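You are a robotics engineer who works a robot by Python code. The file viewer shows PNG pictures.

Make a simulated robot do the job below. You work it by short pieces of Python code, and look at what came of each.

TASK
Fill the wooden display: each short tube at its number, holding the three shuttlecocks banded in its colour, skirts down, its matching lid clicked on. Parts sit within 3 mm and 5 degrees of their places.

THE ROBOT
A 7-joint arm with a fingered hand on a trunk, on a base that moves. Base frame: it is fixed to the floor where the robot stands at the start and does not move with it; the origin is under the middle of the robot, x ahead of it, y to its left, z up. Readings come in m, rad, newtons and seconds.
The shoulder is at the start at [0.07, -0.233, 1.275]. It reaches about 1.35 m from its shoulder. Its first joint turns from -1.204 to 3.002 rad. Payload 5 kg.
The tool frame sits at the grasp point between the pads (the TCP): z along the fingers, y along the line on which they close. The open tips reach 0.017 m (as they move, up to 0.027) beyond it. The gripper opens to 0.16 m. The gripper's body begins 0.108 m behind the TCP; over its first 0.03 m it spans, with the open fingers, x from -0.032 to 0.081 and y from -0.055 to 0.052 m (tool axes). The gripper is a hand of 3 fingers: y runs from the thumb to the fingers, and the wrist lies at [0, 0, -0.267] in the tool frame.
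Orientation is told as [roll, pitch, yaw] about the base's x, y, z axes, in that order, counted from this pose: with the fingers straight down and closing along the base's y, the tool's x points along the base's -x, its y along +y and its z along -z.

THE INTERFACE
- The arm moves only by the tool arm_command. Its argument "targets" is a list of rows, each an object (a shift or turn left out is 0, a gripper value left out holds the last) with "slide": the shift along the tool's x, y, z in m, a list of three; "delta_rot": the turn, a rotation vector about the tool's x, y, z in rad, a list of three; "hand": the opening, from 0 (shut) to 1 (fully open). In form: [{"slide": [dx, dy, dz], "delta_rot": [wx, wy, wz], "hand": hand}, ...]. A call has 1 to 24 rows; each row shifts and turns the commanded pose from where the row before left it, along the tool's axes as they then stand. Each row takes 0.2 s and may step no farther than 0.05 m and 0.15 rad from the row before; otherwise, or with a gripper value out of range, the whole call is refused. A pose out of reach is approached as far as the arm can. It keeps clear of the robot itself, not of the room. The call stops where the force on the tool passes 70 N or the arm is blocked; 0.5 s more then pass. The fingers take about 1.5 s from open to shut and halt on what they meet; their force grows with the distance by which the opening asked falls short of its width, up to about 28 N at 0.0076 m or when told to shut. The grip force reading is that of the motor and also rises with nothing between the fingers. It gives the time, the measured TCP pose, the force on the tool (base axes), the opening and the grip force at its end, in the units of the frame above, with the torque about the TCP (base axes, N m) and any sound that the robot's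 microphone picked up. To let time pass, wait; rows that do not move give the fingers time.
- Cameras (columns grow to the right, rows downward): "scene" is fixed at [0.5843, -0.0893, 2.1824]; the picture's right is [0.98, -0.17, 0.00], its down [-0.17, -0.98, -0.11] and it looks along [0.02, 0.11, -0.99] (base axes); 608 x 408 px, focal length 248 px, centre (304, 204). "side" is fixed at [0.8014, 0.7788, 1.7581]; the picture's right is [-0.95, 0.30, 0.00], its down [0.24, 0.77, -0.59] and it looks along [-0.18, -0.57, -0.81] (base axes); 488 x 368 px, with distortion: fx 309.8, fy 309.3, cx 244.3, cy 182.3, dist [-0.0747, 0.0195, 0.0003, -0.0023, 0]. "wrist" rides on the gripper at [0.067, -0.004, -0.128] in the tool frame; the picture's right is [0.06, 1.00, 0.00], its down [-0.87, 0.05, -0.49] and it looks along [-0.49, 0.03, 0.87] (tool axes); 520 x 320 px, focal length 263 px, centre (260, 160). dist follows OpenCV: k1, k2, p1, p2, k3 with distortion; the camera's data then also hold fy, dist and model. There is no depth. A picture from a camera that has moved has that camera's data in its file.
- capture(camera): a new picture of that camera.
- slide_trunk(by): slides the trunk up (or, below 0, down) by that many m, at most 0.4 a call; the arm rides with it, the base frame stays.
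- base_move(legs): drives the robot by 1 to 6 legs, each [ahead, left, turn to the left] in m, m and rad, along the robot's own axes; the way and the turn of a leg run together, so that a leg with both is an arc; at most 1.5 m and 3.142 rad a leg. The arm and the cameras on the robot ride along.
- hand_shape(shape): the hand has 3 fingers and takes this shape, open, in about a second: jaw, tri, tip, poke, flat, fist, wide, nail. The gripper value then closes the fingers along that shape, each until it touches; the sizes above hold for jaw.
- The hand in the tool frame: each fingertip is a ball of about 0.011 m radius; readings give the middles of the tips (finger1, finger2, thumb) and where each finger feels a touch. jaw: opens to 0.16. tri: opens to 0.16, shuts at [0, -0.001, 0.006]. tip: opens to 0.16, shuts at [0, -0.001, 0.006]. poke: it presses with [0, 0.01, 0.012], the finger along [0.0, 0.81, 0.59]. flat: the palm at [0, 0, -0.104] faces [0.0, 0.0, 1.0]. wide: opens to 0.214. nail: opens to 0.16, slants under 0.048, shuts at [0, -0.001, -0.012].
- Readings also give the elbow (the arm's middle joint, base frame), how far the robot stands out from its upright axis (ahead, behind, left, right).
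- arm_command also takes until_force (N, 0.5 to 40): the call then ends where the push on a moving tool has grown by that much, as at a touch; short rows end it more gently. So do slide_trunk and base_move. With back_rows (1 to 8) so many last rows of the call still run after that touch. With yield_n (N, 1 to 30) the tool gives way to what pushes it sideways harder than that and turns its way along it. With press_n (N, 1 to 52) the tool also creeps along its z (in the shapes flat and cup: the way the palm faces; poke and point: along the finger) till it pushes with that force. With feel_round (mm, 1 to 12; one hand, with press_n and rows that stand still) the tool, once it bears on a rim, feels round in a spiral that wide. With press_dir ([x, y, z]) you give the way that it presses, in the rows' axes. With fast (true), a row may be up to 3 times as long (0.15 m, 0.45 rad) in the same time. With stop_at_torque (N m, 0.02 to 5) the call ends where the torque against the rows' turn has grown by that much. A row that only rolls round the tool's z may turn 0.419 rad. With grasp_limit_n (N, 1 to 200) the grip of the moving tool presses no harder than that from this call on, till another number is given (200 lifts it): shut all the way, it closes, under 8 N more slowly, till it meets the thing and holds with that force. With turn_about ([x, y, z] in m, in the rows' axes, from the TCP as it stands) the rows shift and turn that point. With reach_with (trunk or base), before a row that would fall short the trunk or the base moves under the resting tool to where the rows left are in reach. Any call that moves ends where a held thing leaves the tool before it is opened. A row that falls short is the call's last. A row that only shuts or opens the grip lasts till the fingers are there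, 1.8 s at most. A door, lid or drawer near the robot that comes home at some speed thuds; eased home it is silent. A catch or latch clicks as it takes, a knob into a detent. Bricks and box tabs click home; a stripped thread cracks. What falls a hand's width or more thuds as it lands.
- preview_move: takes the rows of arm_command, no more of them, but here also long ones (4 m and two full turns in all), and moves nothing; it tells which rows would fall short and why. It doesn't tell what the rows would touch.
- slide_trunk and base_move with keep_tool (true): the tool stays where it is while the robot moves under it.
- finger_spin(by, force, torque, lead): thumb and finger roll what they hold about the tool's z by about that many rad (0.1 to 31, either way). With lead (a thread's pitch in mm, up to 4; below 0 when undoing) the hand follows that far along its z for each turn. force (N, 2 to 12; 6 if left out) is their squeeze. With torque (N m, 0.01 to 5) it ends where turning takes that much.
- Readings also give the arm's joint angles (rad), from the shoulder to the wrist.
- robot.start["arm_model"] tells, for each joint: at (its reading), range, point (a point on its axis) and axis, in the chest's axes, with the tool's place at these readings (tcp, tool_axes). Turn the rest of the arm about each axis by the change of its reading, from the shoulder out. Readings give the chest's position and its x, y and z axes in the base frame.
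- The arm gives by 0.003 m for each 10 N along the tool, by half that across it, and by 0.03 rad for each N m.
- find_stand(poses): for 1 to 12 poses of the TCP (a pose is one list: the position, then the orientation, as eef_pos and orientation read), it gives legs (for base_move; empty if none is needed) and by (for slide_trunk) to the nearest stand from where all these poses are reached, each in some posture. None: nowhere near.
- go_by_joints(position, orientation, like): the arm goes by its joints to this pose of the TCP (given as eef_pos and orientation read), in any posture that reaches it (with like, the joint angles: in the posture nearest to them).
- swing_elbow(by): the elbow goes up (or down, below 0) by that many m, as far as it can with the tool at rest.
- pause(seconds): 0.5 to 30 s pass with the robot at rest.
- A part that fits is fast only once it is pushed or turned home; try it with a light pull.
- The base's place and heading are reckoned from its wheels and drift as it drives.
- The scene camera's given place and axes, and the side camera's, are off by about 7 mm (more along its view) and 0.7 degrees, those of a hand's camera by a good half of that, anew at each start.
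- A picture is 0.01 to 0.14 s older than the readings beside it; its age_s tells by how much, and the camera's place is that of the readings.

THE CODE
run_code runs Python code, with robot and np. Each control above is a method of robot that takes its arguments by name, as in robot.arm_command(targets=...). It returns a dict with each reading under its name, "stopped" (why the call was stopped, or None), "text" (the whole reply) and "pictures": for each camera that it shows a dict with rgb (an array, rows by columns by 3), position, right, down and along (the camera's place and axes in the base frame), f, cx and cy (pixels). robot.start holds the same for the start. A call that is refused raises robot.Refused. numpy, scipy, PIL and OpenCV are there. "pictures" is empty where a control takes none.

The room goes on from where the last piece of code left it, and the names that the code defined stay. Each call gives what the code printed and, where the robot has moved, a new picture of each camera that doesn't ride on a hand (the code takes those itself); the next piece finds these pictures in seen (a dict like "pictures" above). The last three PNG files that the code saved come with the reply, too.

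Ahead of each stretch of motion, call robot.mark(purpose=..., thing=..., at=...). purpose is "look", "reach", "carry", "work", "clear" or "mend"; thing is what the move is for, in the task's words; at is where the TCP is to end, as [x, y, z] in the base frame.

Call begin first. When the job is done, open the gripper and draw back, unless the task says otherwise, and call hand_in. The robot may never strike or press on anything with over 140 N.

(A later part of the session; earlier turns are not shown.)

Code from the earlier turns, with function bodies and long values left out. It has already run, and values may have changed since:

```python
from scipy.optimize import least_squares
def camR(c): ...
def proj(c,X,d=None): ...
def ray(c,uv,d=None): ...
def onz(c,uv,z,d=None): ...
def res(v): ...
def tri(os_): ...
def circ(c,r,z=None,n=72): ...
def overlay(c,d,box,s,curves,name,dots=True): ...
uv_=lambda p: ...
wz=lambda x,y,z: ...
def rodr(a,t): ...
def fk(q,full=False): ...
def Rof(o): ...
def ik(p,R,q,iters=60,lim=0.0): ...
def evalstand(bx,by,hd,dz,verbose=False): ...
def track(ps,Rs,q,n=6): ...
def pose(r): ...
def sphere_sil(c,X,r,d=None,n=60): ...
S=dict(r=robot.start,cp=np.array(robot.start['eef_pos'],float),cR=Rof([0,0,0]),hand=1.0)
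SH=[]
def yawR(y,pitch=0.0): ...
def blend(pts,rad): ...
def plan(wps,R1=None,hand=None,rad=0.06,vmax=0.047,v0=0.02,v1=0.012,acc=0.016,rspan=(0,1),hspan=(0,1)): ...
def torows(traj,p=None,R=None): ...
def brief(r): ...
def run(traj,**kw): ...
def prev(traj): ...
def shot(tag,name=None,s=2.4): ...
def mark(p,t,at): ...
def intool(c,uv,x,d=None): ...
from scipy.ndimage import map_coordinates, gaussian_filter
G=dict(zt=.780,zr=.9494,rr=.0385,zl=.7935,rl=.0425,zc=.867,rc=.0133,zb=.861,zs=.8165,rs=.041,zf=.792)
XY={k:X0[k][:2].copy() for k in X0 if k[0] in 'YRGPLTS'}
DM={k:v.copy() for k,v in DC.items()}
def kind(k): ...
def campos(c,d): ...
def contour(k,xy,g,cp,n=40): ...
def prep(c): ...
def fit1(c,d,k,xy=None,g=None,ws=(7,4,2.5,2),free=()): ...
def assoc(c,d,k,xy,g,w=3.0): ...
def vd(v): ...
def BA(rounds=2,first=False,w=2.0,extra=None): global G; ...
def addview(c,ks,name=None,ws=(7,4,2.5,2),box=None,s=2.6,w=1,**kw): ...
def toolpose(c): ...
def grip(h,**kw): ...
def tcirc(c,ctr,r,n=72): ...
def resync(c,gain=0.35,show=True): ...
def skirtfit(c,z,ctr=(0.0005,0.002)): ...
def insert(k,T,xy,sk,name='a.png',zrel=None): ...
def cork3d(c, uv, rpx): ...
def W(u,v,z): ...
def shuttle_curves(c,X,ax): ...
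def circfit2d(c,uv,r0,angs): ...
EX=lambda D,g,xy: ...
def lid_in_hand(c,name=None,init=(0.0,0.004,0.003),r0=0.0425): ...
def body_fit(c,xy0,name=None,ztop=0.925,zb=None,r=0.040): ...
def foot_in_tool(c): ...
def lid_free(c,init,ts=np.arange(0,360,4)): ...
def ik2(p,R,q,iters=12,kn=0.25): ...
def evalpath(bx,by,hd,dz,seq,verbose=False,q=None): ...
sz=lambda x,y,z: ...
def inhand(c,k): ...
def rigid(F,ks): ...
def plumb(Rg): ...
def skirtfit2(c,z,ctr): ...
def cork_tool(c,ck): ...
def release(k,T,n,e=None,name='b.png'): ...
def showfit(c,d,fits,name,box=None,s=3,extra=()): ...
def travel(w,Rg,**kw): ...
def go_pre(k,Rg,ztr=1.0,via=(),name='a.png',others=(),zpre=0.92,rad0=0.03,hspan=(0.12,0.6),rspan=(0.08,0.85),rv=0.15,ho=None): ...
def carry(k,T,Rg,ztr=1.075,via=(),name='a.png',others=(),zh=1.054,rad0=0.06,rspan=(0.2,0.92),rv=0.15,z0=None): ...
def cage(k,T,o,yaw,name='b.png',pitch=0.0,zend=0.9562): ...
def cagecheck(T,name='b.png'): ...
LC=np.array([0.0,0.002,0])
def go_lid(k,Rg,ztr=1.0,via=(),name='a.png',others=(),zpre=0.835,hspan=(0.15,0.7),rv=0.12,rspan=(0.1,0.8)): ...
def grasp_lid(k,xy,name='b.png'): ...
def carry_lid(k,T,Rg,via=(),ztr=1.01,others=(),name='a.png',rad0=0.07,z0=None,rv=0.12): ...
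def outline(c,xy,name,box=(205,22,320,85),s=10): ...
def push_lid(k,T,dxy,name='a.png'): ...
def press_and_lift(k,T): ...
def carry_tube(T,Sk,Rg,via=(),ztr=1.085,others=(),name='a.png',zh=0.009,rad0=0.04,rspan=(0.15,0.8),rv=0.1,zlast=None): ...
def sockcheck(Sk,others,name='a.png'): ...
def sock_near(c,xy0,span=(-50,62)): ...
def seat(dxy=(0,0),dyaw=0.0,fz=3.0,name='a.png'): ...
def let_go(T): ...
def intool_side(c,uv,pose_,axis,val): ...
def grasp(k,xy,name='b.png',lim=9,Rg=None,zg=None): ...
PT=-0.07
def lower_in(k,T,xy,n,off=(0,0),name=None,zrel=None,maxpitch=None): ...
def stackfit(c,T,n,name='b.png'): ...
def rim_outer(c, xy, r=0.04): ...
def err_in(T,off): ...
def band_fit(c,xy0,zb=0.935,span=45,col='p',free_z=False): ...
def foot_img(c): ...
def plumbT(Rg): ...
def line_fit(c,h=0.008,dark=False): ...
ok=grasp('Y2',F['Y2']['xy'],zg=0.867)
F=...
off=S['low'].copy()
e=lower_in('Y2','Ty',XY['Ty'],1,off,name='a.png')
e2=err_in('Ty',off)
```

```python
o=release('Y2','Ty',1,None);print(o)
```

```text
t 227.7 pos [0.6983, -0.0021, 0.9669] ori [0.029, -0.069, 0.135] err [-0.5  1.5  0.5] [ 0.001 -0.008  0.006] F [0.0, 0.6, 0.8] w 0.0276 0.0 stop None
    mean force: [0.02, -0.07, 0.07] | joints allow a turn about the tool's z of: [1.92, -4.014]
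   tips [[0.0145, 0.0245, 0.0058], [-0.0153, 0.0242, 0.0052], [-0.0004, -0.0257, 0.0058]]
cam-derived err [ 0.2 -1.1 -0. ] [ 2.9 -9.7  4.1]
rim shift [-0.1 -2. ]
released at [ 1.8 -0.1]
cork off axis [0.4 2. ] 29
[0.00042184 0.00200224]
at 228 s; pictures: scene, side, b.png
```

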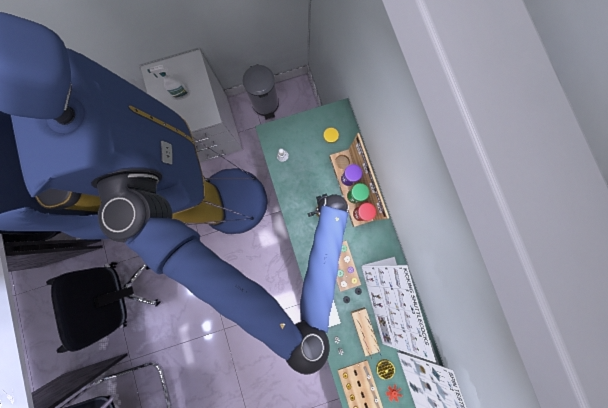

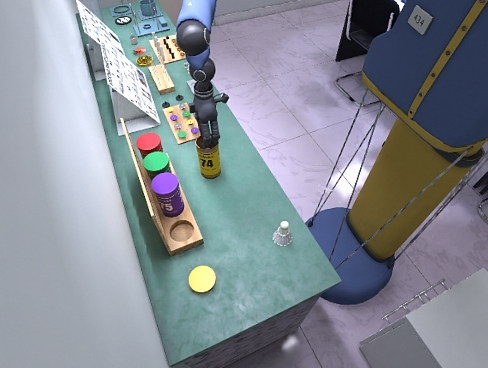

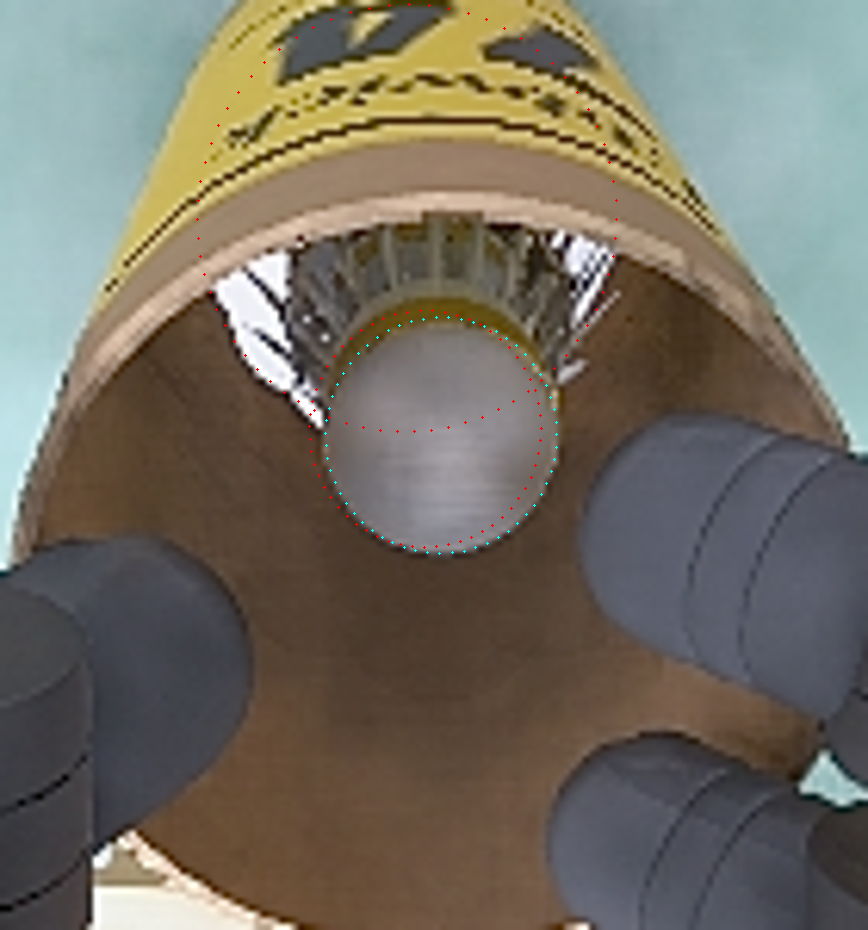

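```python
XY['Ty']=XY['Ty']+[0,0.0007]
F=go_pre('Y1',yawR(0.131,PT),ztr=1.0,others=['Ly'])
```

```text
t 230.7 pos [0.5314, 0.3578, 0.9223] ori [0.0, -0.074, 0.131] err [0.6 2.8 2.3] [ 0.001 -0.004 -0.   ] F [0.2, 0.5, 0.1] w 0.0523 0.1 stop None
    joints allow a turn about the tool's z of: [1.222, -4.887]
cam-derived err [-1.1  1.6  1.3] [ 2.  -6.7 -0.3]
{'Y1': ((-4.1, -1.8), 10), 'Ly': ((-3.2, 1.7), 32)} elbow [0.6984, 0.0219, 1.4599] [1.518, 0.209, -2.077, 2.117, -1.169, -0.38, 1.854]
at 231 s; pictures: scene, side, a.png
```

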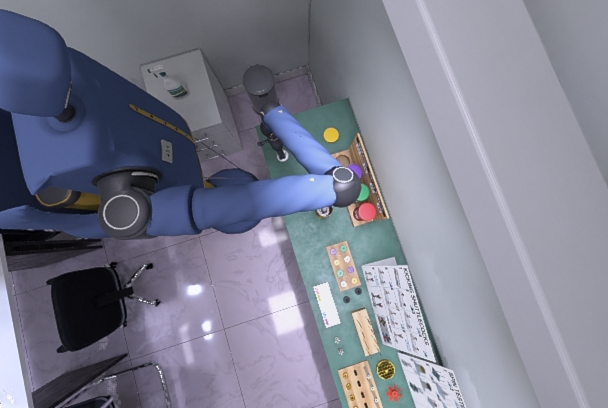

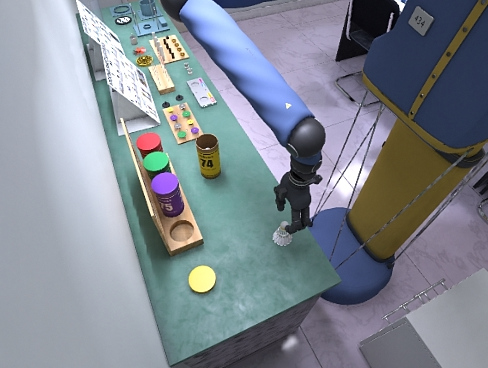

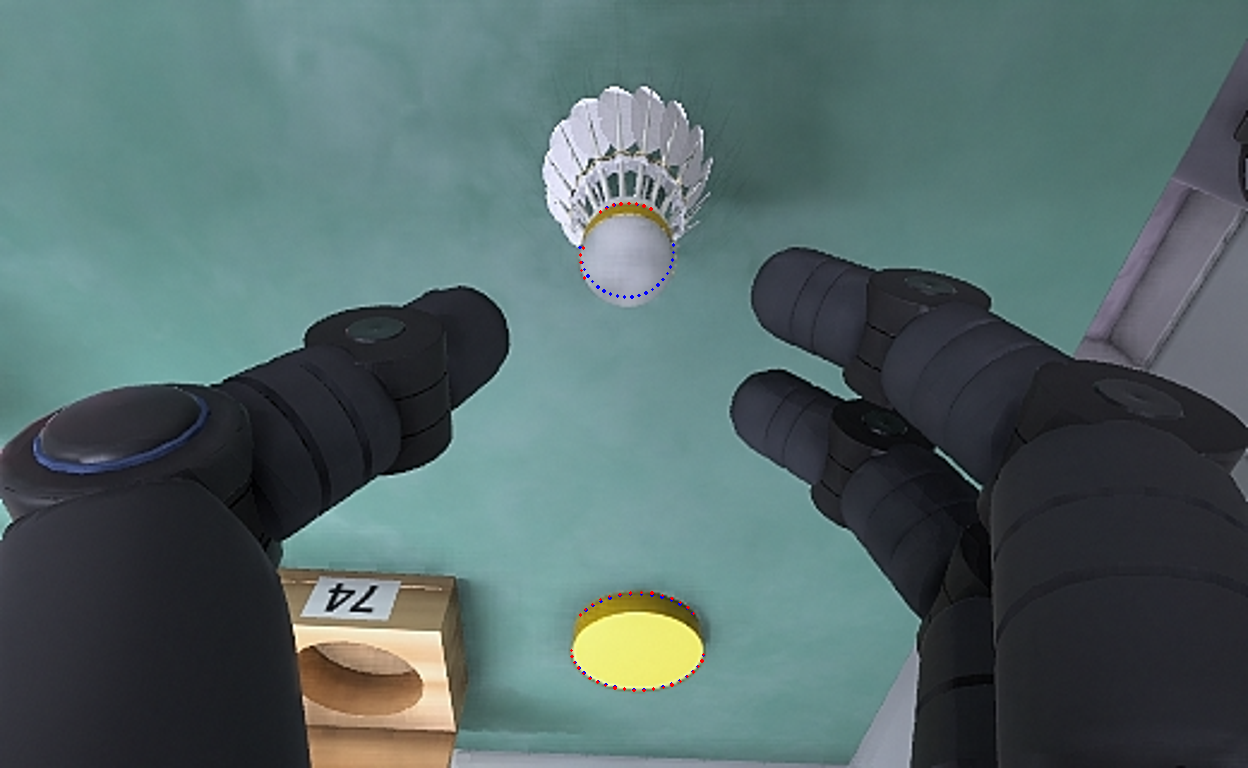

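```python
def cork_col(c,xy):
    prep(c);d=DM['wrist'];im=c['rgb'].astype(float)+12;ch=im/im.sum(2,keepdims=True)*600;ch=np.stack([gaussian_filter(ch[...,i],0.6) for i in range(3)],-1);xy=xy.copy()
    for w_ in (3,1.5):
        model=lambda xy:sphere_sil(c,np.r_[xy,G['zc']],G['rc'],d)
        X=model(xy);u=proj(c,X,d);ce=u.mean(0);nr=(u-ce)/np.linalg.norm(u-ce,axis=1)[:,None]
        s=np.arange(-w_-1,w_+1.01,0.1);pts=u[:,None]+s[None,:,None]*nr[:,None]
        pr=np.stack([map_coordinates(ch[...,i],[pts[...,1]-.5,pts[...,0]-.5],order=1) for i in range(3)],-1);g=np.linalg.norm(pr[:,15:-5]-pr[:,5:-15],axis=2);j=g.argmax(1);e=u+s[10:-10][j][:,None]*nr
        ok=nr[:,1]>-0.15
        xy=least_squares(lambda x:((proj(c,model(x*1e-3),d)-e)*nr).sum(1)[ok],xy*1e3,loss='soft_l1',f_scale=.3).x*1e-3
    return xy
c=SH[-1];xy=cork_col(c,F['Y1']['xy']+[0.0028,0.0006]);print((xy-XY['Y1'])*1e3)
overlay(c,DM['wrist'],(220,30,310,140),8,[(sphere_sil(c,np.r_[xy,G['zc']],G['rc'],DM['wrist']),'red')]+shuttle_curves(c,np.r_[xy,G['zc']],[0,0,1])[:1],'a.png')
```

```text
[-0.97454199 -0.97774662]
at 231 s; pictures: a.png
```

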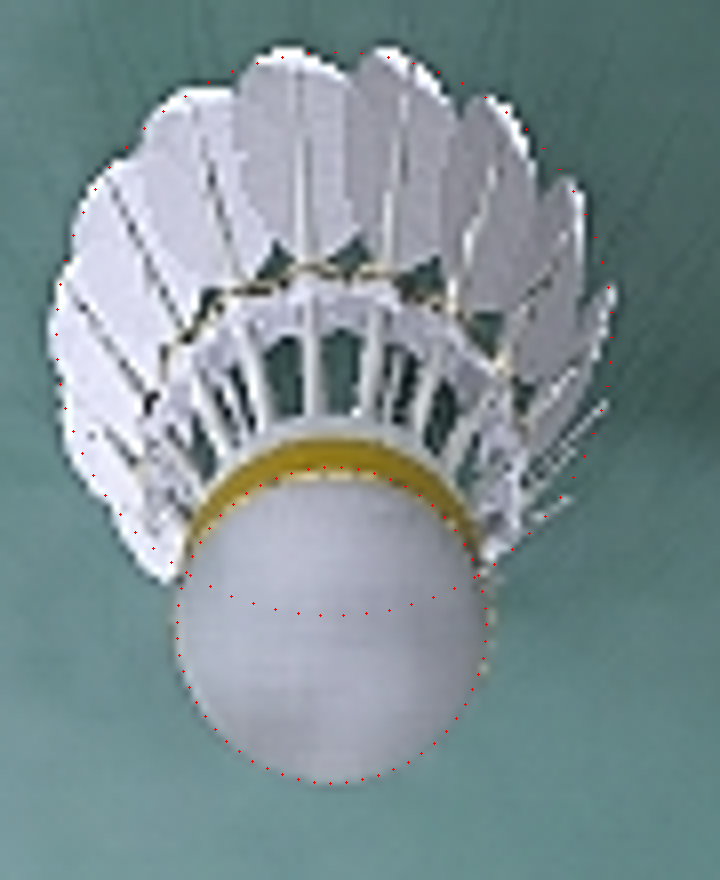

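```python
ok=grasp('Y1',xy,zg=0.867);print(ok)
```

```text
t 233.4 pos [0.5292, 0.355, 0.8685] ori [0.0, -0.074, 0.131] err [-0.7  1.   1.5] [ 0.001 -0.004 -0.   ] F [-0.3, -0.4, 0.3] w 0.0172 6.8 stop None
    touch: [[0.0086, 0.0119, 0.0072], [-0.0093, 0.0128, 0.0064], [0.0001, -0.012, 0.0055]] | joints allow a turn about the tool's z of: [1.222, -4.887]
cam-derived err [-0.2  1.5 -0.5] [ 3.  -7.6 -0.3]
before [0.3 1.  1.7] cork [0.2 1.5 1.7] 11 skirt [ 6.   0.7 85.6] plumb skirt [ 6.7  1.3 85.6]
True
at 233 s; pictures: scene, side, b.png
```

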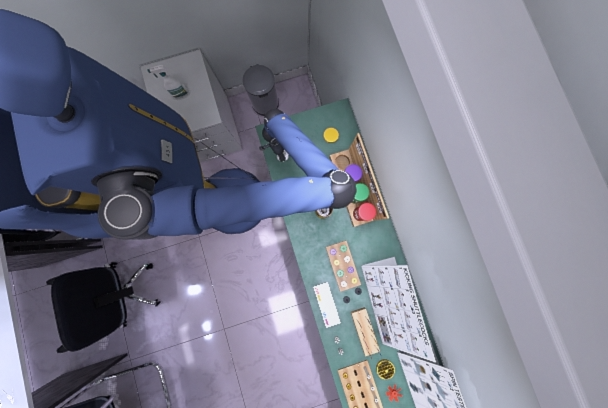

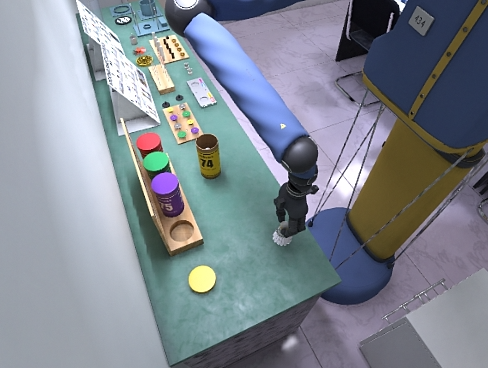

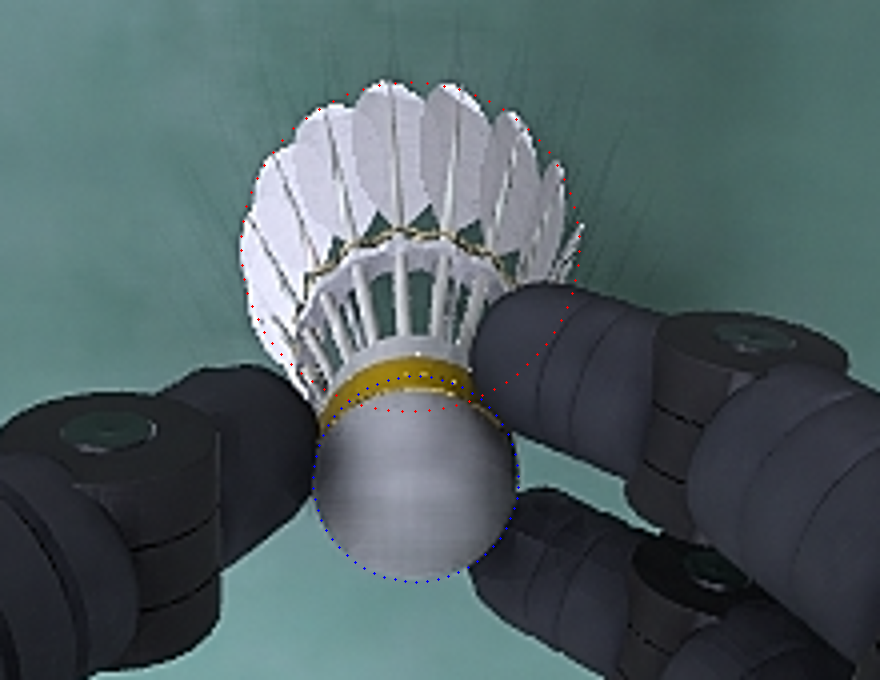

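```python
F=carry('Y1','Ty',yawR(0.131,PT),rad0=0.09)
```

```text
t 237.5 pos [0.6981, -0.0016, 1.0554] ori [0.011, -0.072, 0.133] err [-0.1  0.6  1.4] [ 0.002 -0.003  0.003] F [0.0, 0.4, 0.5] w 0.0175 9.1 stop None
    touch: [[0.0083, 0.0123, 0.0062], [-0.0101, 0.014, 0.005], [-0.0013, -0.0107, 0.0053]] | joints allow a turn about the tool's z of: [1.92, -4.014]
cam-derived err [ 1.5 -1.   1.2] [ 6.  -4.9  1.6]
{'Ty': ((0.7, 0.5), 21)}
skirt-rim [ 1.2 -1. ] elbow [0.5188, -0.3718, 1.5649] [1.801, 1.0, -2.093, 2.143, -1.185, -0.133, 1.082]
at 238 s; pictures: scene, side, a.png
```

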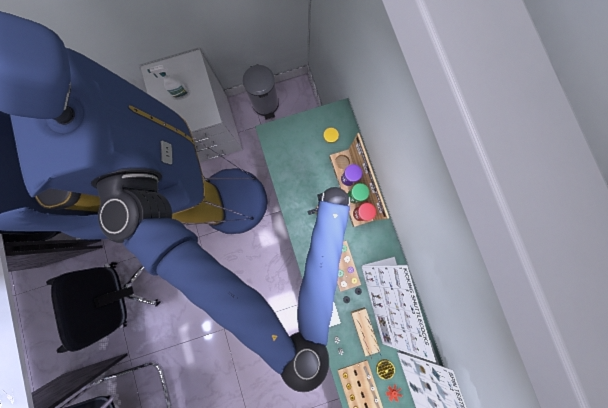

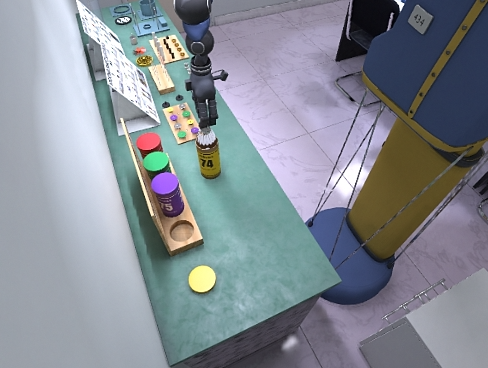

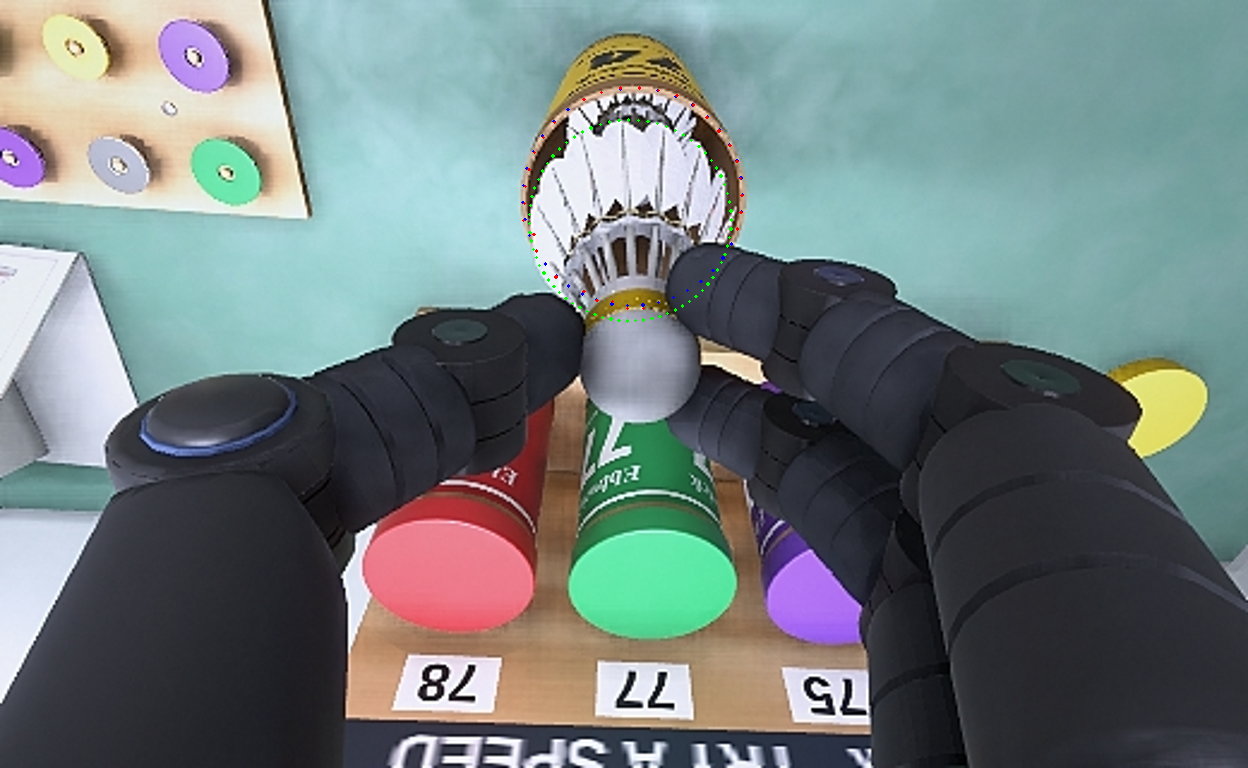

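```python
XY['Ty']=0.5*(XY['Ty']+F['Ty']['xy'])
off=np.array([0.0004,0.0026])
e=lower_in('Y1','Ty',XY['Ty'],2,off,name='a.png')
e2=err_in('Ty',off);print(e,e2)
```

```text
skirt [ 6.   1.2 85.6] [8.4 1.2] cork [-0.4  2.8  1.7] tilt mrad [ 5. -0.  0.]
t 239.2 pos [0.6981, -0.0, 0.967] ori [0.011, -0.072, 0.133] err [-0.5  0.7  0.5] [-0.002 -0.003  0.003] F [0.0, 0.0, -0.6] w 0.0175 9.0 stop None
    touch: [[0.0087, 0.0123, 0.0057], [-0.0096, 0.0139, 0.0058], [-0.001, -0.0113, 0.0047]] | joints allow a turn about the tool's z of: [1.92, -4.014]
cam-derived err [-0.   0.5  0.4] [ 1.9 -7.   2.2]
rim shift [0.3 0.9] cork err [-0.3 -0.4] skirt err [-0.1 -0.8] z 0.9669
fit1 [0.3 0.9] outer [0.8 0.9] 24
cork [-0.4  1.7] skirt [-0.2  1.3]
[-0.00018195 -0.00058721] [-0.00069457 -0.00109727]
at 239 s; pictures: scene, side, a.png
```

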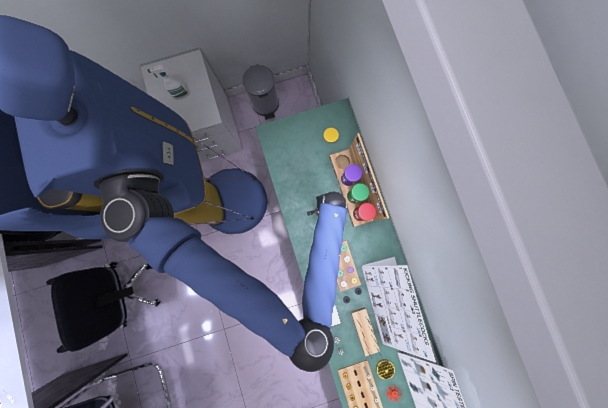

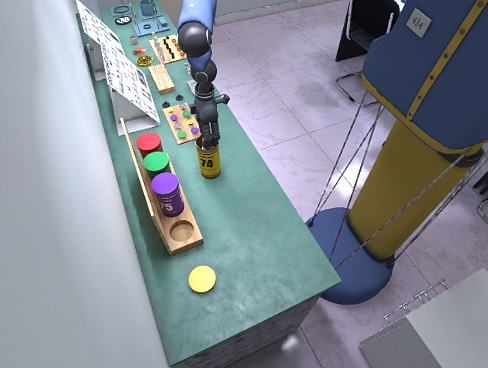

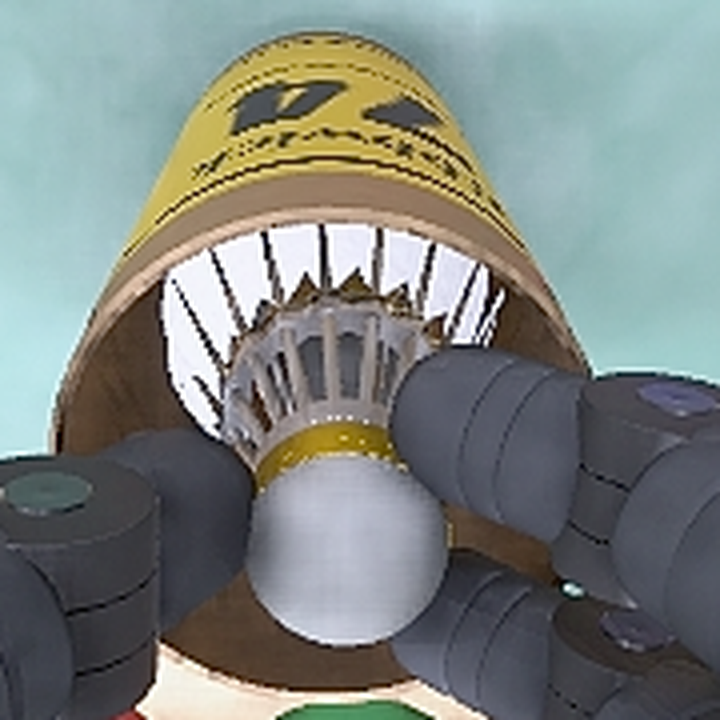

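```python
o=release('Y1','Ty',2,np.array([-0.0004,-0.001]));print(o)
```

```text
t 240.5 pos [0.6976, 0.0025, 0.9655] ori [0.011, -0.072, 0.133] err [-1.4  2.1 -1.1] [-0.002 -0.003  0.003] F [0.1, -0.2, 0.5] w 0.0253 0.0 stop None
    mean force: [-0.09, 0.2, 0.09] | joints allow a turn about the tool's z of: [1.92, -4.014]
cam-derived err [-0.4  0.5 -0.4] [ 2.2 -3.7  1.6]
rim shift [0.2 1.5]
released at [0.2 2.9]
cork off axis [0.2 3.7] 25
[0.00017208 0.00367654]
at 241 s; pictures: scene, side, b.png
```

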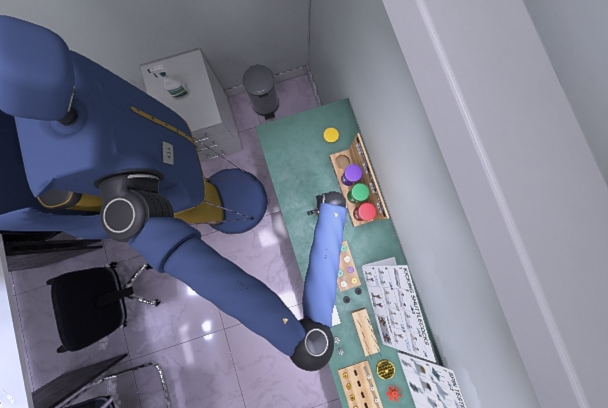

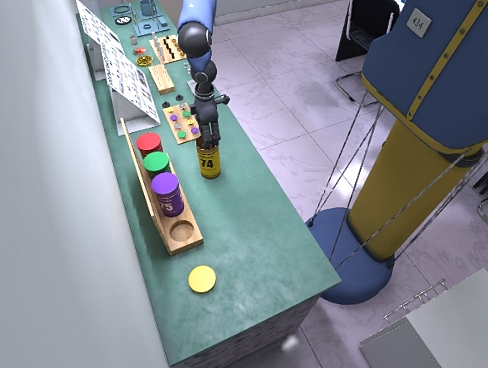

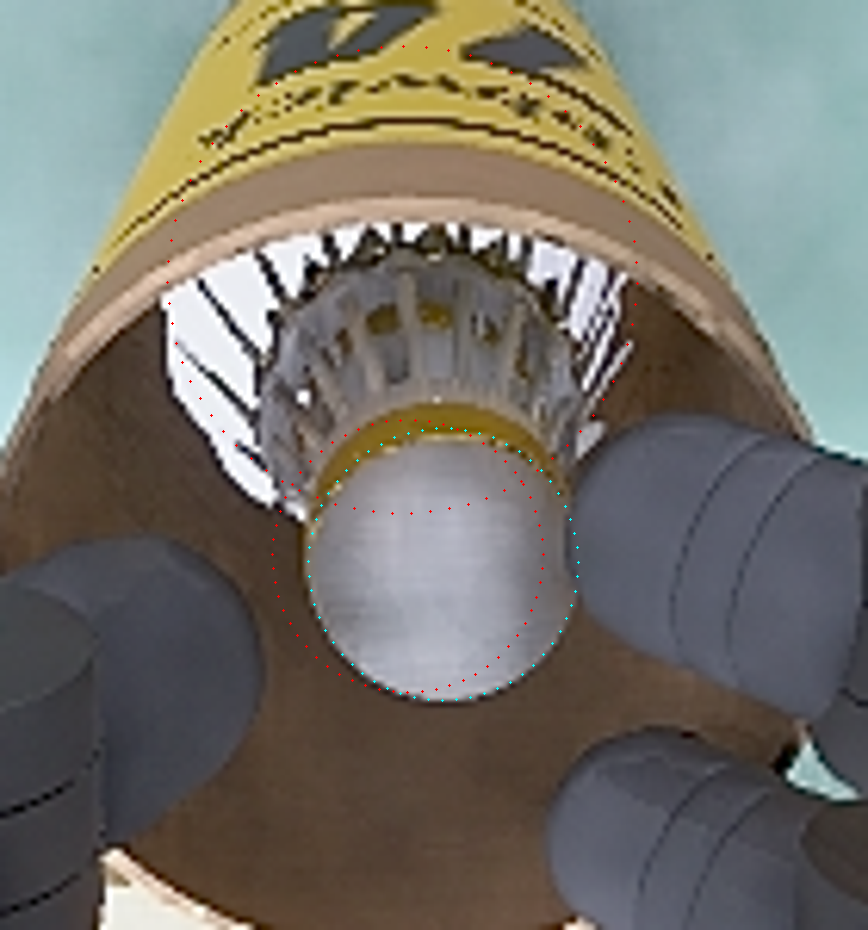

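```python
Fr=cage('Y1','Ty',o*4.6,0.131,pitch=-0.05)
```

```text
t 242.3 pos [0.6986, -0.0038, 0.9563] ori [0.0, -0.056, 0.134] err [0.1 1.1 0.1] [ 0.001 -0.006  0.003] F [0.2, -0.5, 0.7] w 0.0099 2.5 stop stopped in row 4: the held thing left the tool; the commanded pose is now the measured one
    joints allow a turn about the tool's z of: [1.92, -4.014] | stopped in row 4: the held thing left the tool; the commanded pose is now the measured one
[[0.0152, 0.015, 0.0064], [-0.0151, 0.0141, 0.0063], [0.0001, -0.0155, 0.0041]]
cam-derived err [ 0.9 -1.7 -0.2] [ 2.  -0.3 -0.7]
rim shift [ 0.7 -1.3] tool-rim [ 0.3 -5.2] 0.9561
at 242 s; pictures: scene, side, b.png
```

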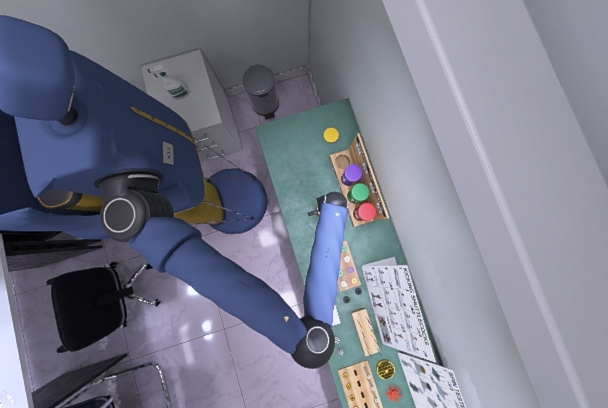

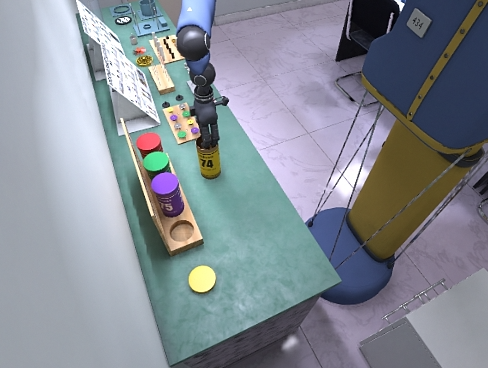

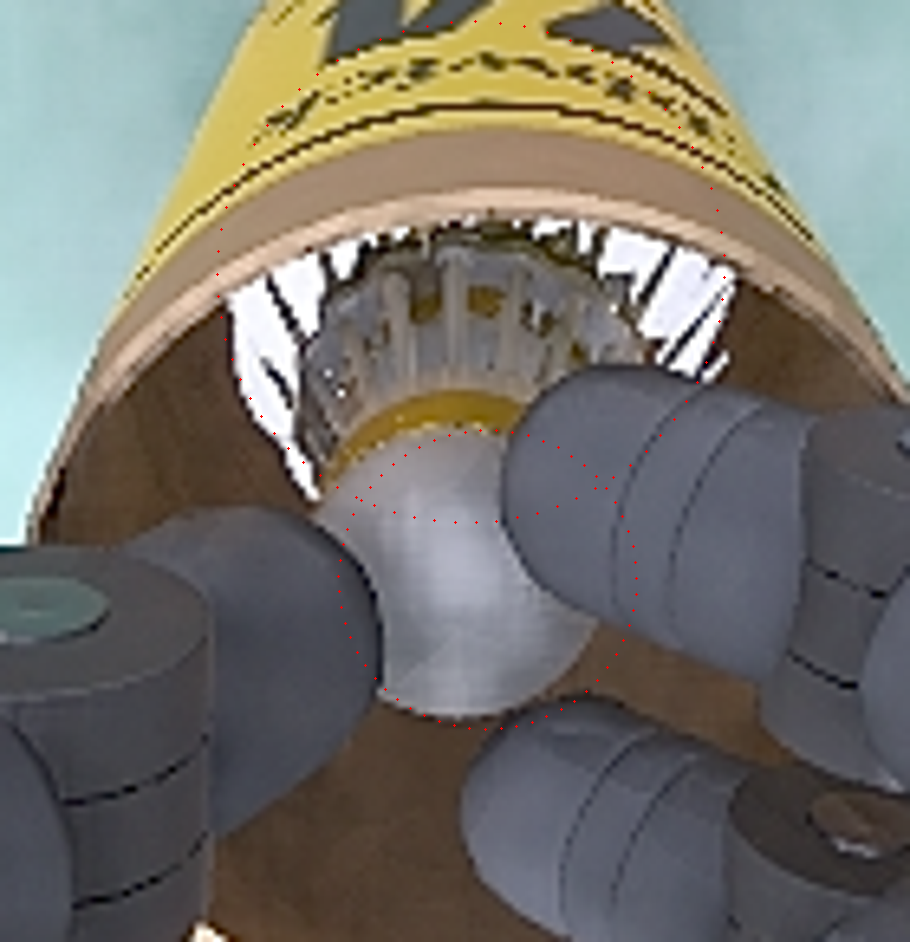

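```python
S['hand']=0.065
XY['Ty']=0.5*(XY['Ty']+Fr['xy'])
PL=-0.025
F=go_lid('Ly',yawR(0.131,PL),ztr=1.0,others=[])
```

```text
t 245.9 pos [0.8291, 0.422, 0.8359] ori [0.0, -0.025, 0.132] err [-0.8  1.1  0.9] [ 0.    -0.     0.001] F [-0.2, -0.5, -0.7] w 0.1001 0.0 stop None
    joints allow a turn about the tool's z of: [2.094, -4.538]
cam-derived err [1.2 0.3 1.8] [ 1.1 -2.8 -1.6]
{'Ly': ((0.4, 1.7), 16)} elbow [0.6939, 0.0716, 1.4109] [1.45, 0.117, -2.065, 1.3, -1.042, -0.016, 1.208]
at 246 s; pictures: scene, side, a.png
```

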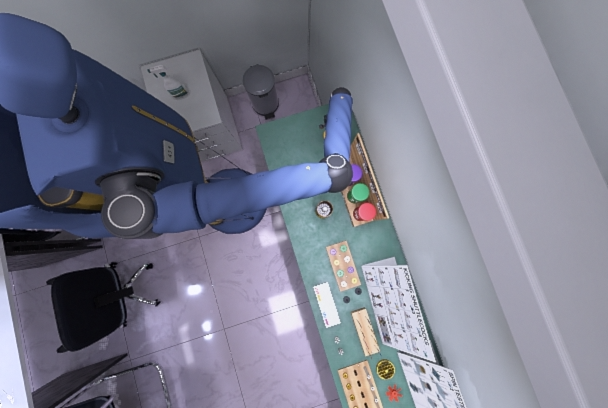

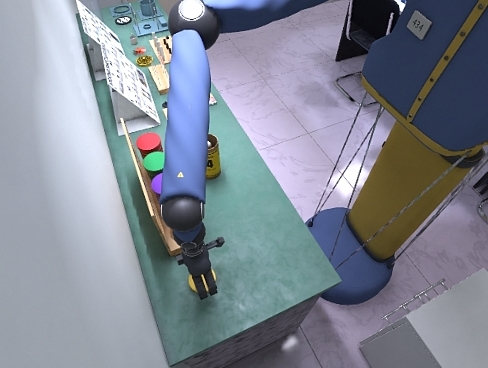

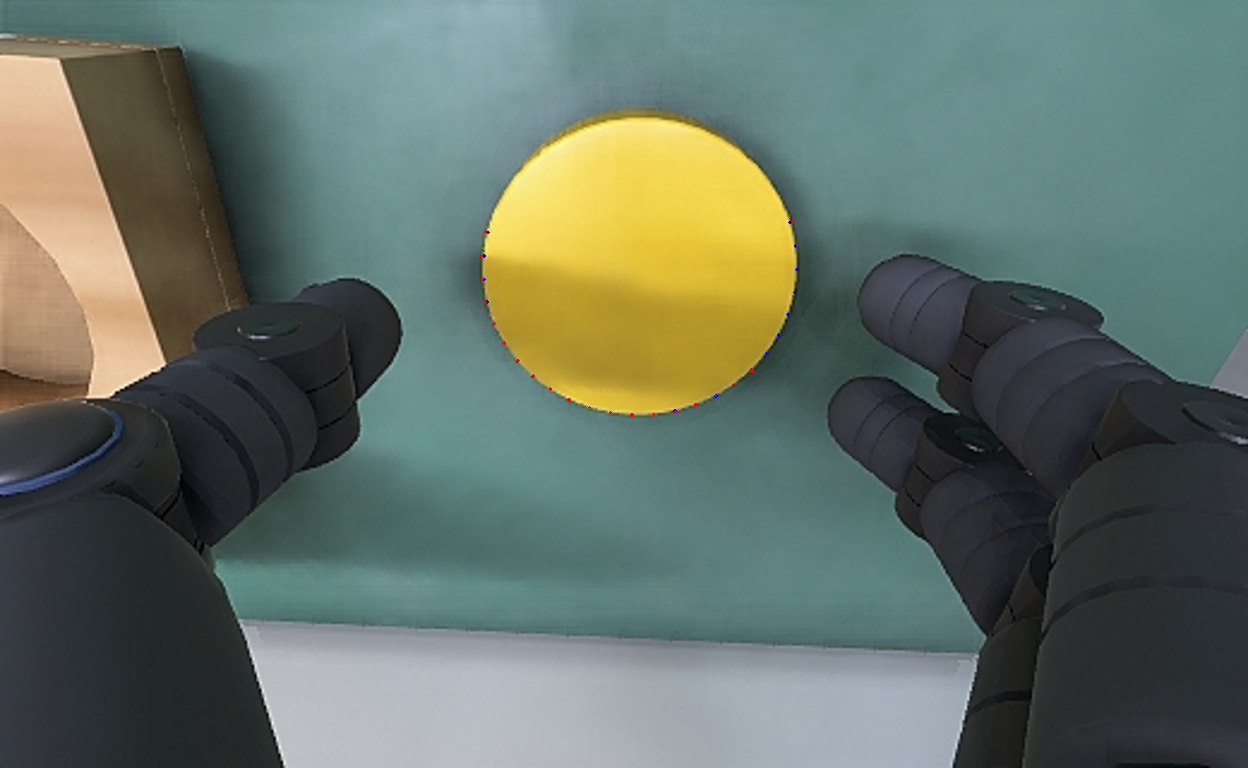

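```python
def grasp_lid(k,xy,name='b.png'):
    XY[k]=xy.copy();resync(SH[-1],gain=0.6,show=False);Rg=S['cR'];t=np.r_[xy,0]-Rg@LC;p0=S['cp'].copy()
    zs=[z for z in (0.826,0.820,0.814,0.809,0.805,0.802,0.800,0.798,0.796,0.794,0.792) if z<p0[2]-0.002]
    tr=[(np.r_[p0[:2]+(t[:2]-p0[:2])*min(1,(i+1)/3),z],Rg,None) for i,z in enumerate(zs)]
    r=run(tr,until_force=2.5);c=shot('touch'+k);p,R=toolpose(c);S['cp']=p.copy();S['cR']=Rg
    S['lidR']=R.copy();S['lidz']=0.0053;lt=lid_in_hand(c,name,init=(0.001,0.002,0.005));print('z',p[2].round(4),'lid in tool',(lt*1e3).round(1))
    if not (0.7955<p[2]<0.802) or np.abs(lt[:2]-LC[:2]).max()>0.005 or r.get('touch') is None: return False
    q=p+R@np.array([lt[0]*0.7,0,0]);q[2]=p[2]
    r=run([(q,Rg,0.6),(q,Rg,0.0)],grasp_limit_n=22);print(r['fingertips'])
    c=shot('grip'+k);resync(c);S['lidz']=0.0053;S['lidR']=toolpose(c)[1];S['lid']=lid_in_hand(c,name);print('lid in hand',(S['lid']*1e3).round(1))
    return 0.073<r['grip_width']<0.082
ok=grasp_lid('Ly',F['Ly']['xy']);print(ok)
```

```text
t 248.5 pos [0.8292, 0.4225, 0.7991] ori [0.003, -0.024, 0.131] err [-1.2 -0.1  7.1] [0.003 0.001 0.   ] F [0.1, -0.5, 0.5] w 0.1002 0.0 stop stopped in row 9: the force on the tool changed by as much as was asked; the commanded pose now lies on the row's line, as far along as the tool got
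    touch: [[0.0209, 0.0647, 0.0189], -, -] | joints allow a turn about the tool's z of: [2.094, -4.363] | stopped in row 9: the force on the tool changed by as much as was asked; the commanded pose now lies on the row's line, as far along as the tool got
z 0.7976 lid in tool [-0.1  2.6  5.1]
t 251.6 pos [0.8295, 0.4226, 0.7989] ori [0.001, -0.024, 0.131] err [1.1 0.3 1.3] [0.001 0.001 0.   ] F [-0.5, 0.1, 0.2] w 0.0764 21.4 stop None
    mean force: [-0.23, 0.35, 0.99] | touch: [[0.012, 0.0426, 0.0065], [-0.0136, 0.0409, 0.0062], [0.0008, -0.0417, 0.005]] | joints allow a turn about the tool's z of: [2.094, -4.363]
[[0.0152, 0.0492, 0.0059], [-0.0147, 0.048, 0.0059], [0.0005, -0.0511, 0.0053]]
cam-derived err [ 0.3  0.2 -0.3] [ 4.4 -1.7 -1. ]
lid in hand [1.1 0.3 3.9]
True
at 252 s; pictures: scene, side, b.png
```

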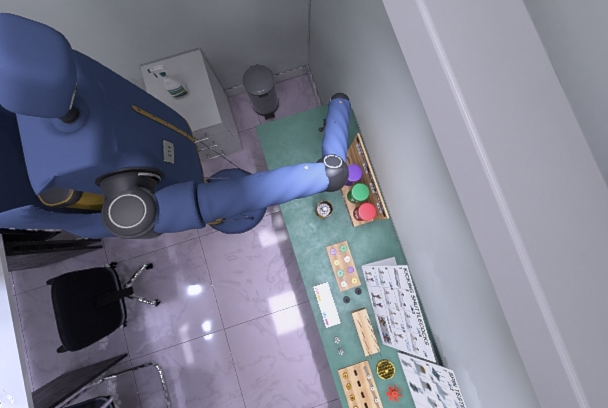

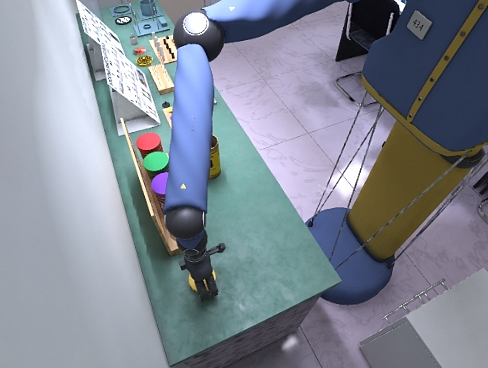

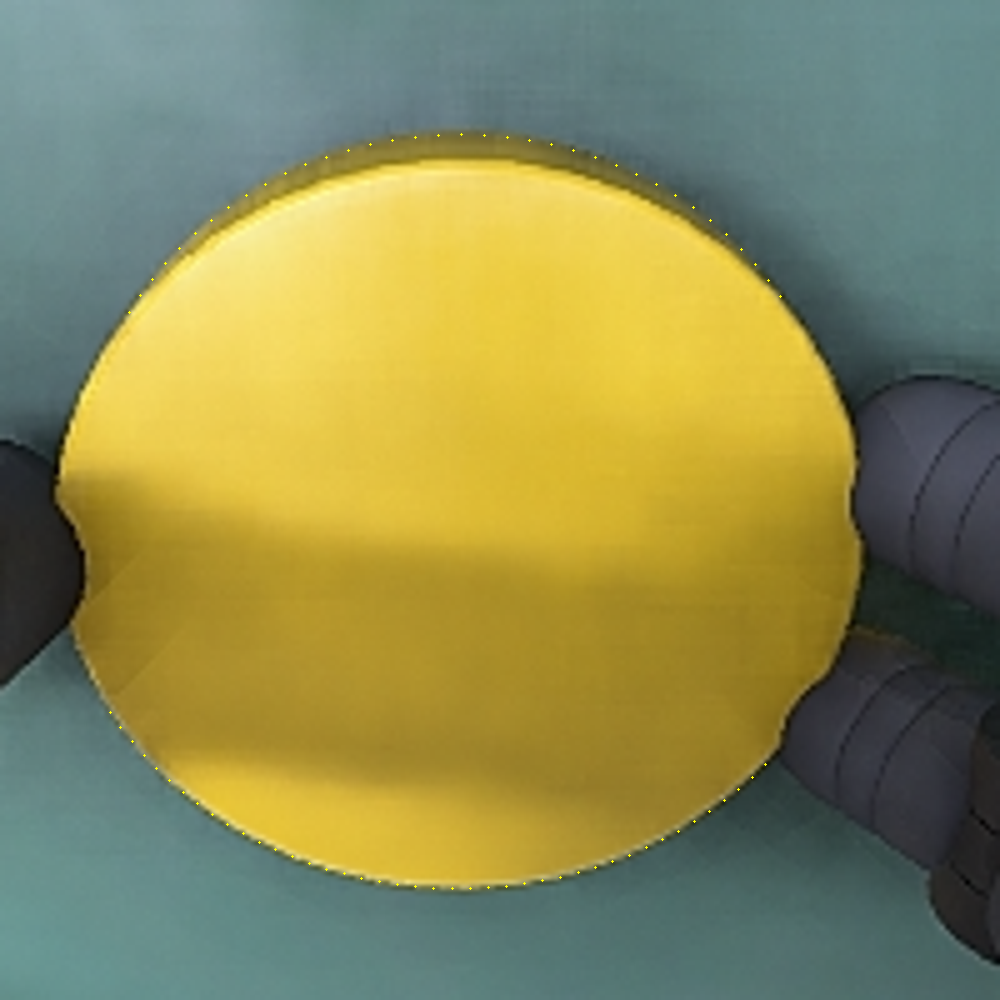

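```python
S['lidz']=0.0037;S['lid']=lid_in_hand(SH[-1],init=(0.001,0.0,0.004));print(S['lid'])
for i,c in enumerate(SH):
    if c.get('tag','').startswith('relY') or c.get('tag') in ('hovTy','inTy'):
        rim=fit1(c,DM['wrist'],'Ty',ws=(4,2.5,2))['xy'];bb,r2=band_fit(c,rim,0.9343,col='y');print(i,c['tag'],'rim-XY',((rim-XY['Ty'])*1e3).round(1),'band-rim',((bb-rim)*1e3).round(1),round(r2,2))
b=carry_lid('Ly','Ty',yawR(0.131,PL),others=[])
c=SH[-1];p,R=toolpose(c);L=(p+R@lid_in_hand(c,init=S['lid']))[:2];bb,rr=band_fit(c,L,0.9343,col='y',span=38);print('lid-band',(L-bb)*1e3,rr,'band-XY',(bb-XY['Ty'])*1e3)
overlay(c,DM['wrist'],(200,18,315,85),10,[(circ(np.r_[bb,0.9343],0.040),'cyan'),(circ(np.r_[bb,G['zt']],0.040),'red')],'c.png')
```

```text
[0.0011524  0.00035449 0.00369196]
90 hovTy rim-XY [ 0.  -1.1] band-rim [2.  0.6] 0.26
91 inTy rim-XY [-0.4  0.6] band-rim [-0.8 -0.1] 0.45
92 relY3 rim-XY [-0.8  0.2] band-rim [-1. -0.] 0.29
95 hovTy rim-XY [-0.7  0.4] band-rim [2.3 1. ] 0.26
96 inTy rim-XY [-0.7 -1.1] band-rim [-1.  -0.2] 0.31
97 relY2 rim-XY [-0.9 -1.8] band-rim [-1.5  0.4] 0.3
100 hovTy rim-XY [-0.2 -0.6] band-rim [2.6 1. ] 0.32
101 inTy rim-XY [-0.3  0.1] band-rim [-1.  -0.2] 0.27
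102 relY1 rim-XY [-0.3  0.6] band-rim [-1.  -0.1] 0.26
t 255.7 pos [0.7001, -0.0009, 0.9884] ori [0.001, -0.026, 0.131] err [ 0.1 -1.   4.4] [ 0.001 -0.001  0.   ] F [-0.5, 0.2, -0.2] w 0.076 22.1 stop None
    touch: [[0.0122, 0.0417, 0.0058], [-0.0118, 0.0407, 0.006], [0.0013, -0.0414, 0.0058]] | joints allow a turn about the tool's z of: [1.92, -4.014]
cam-derived err [ 1.3 -0.7  2.1] [ 3.1 -0.9 -0.5]
{}
lid in hand [1.2 0.  3.7] body-XY [-0.3  1.2] lid-body [ 1.8 -1.9] tilt [0.8 1.3]
lid-band [ 1.90857255 -0.60900957] 0.758090430831388 band-XY [-0.47759064 -0.41153079]
at 256 s; pictures: scene, side, b.png, a.png, c.png
```

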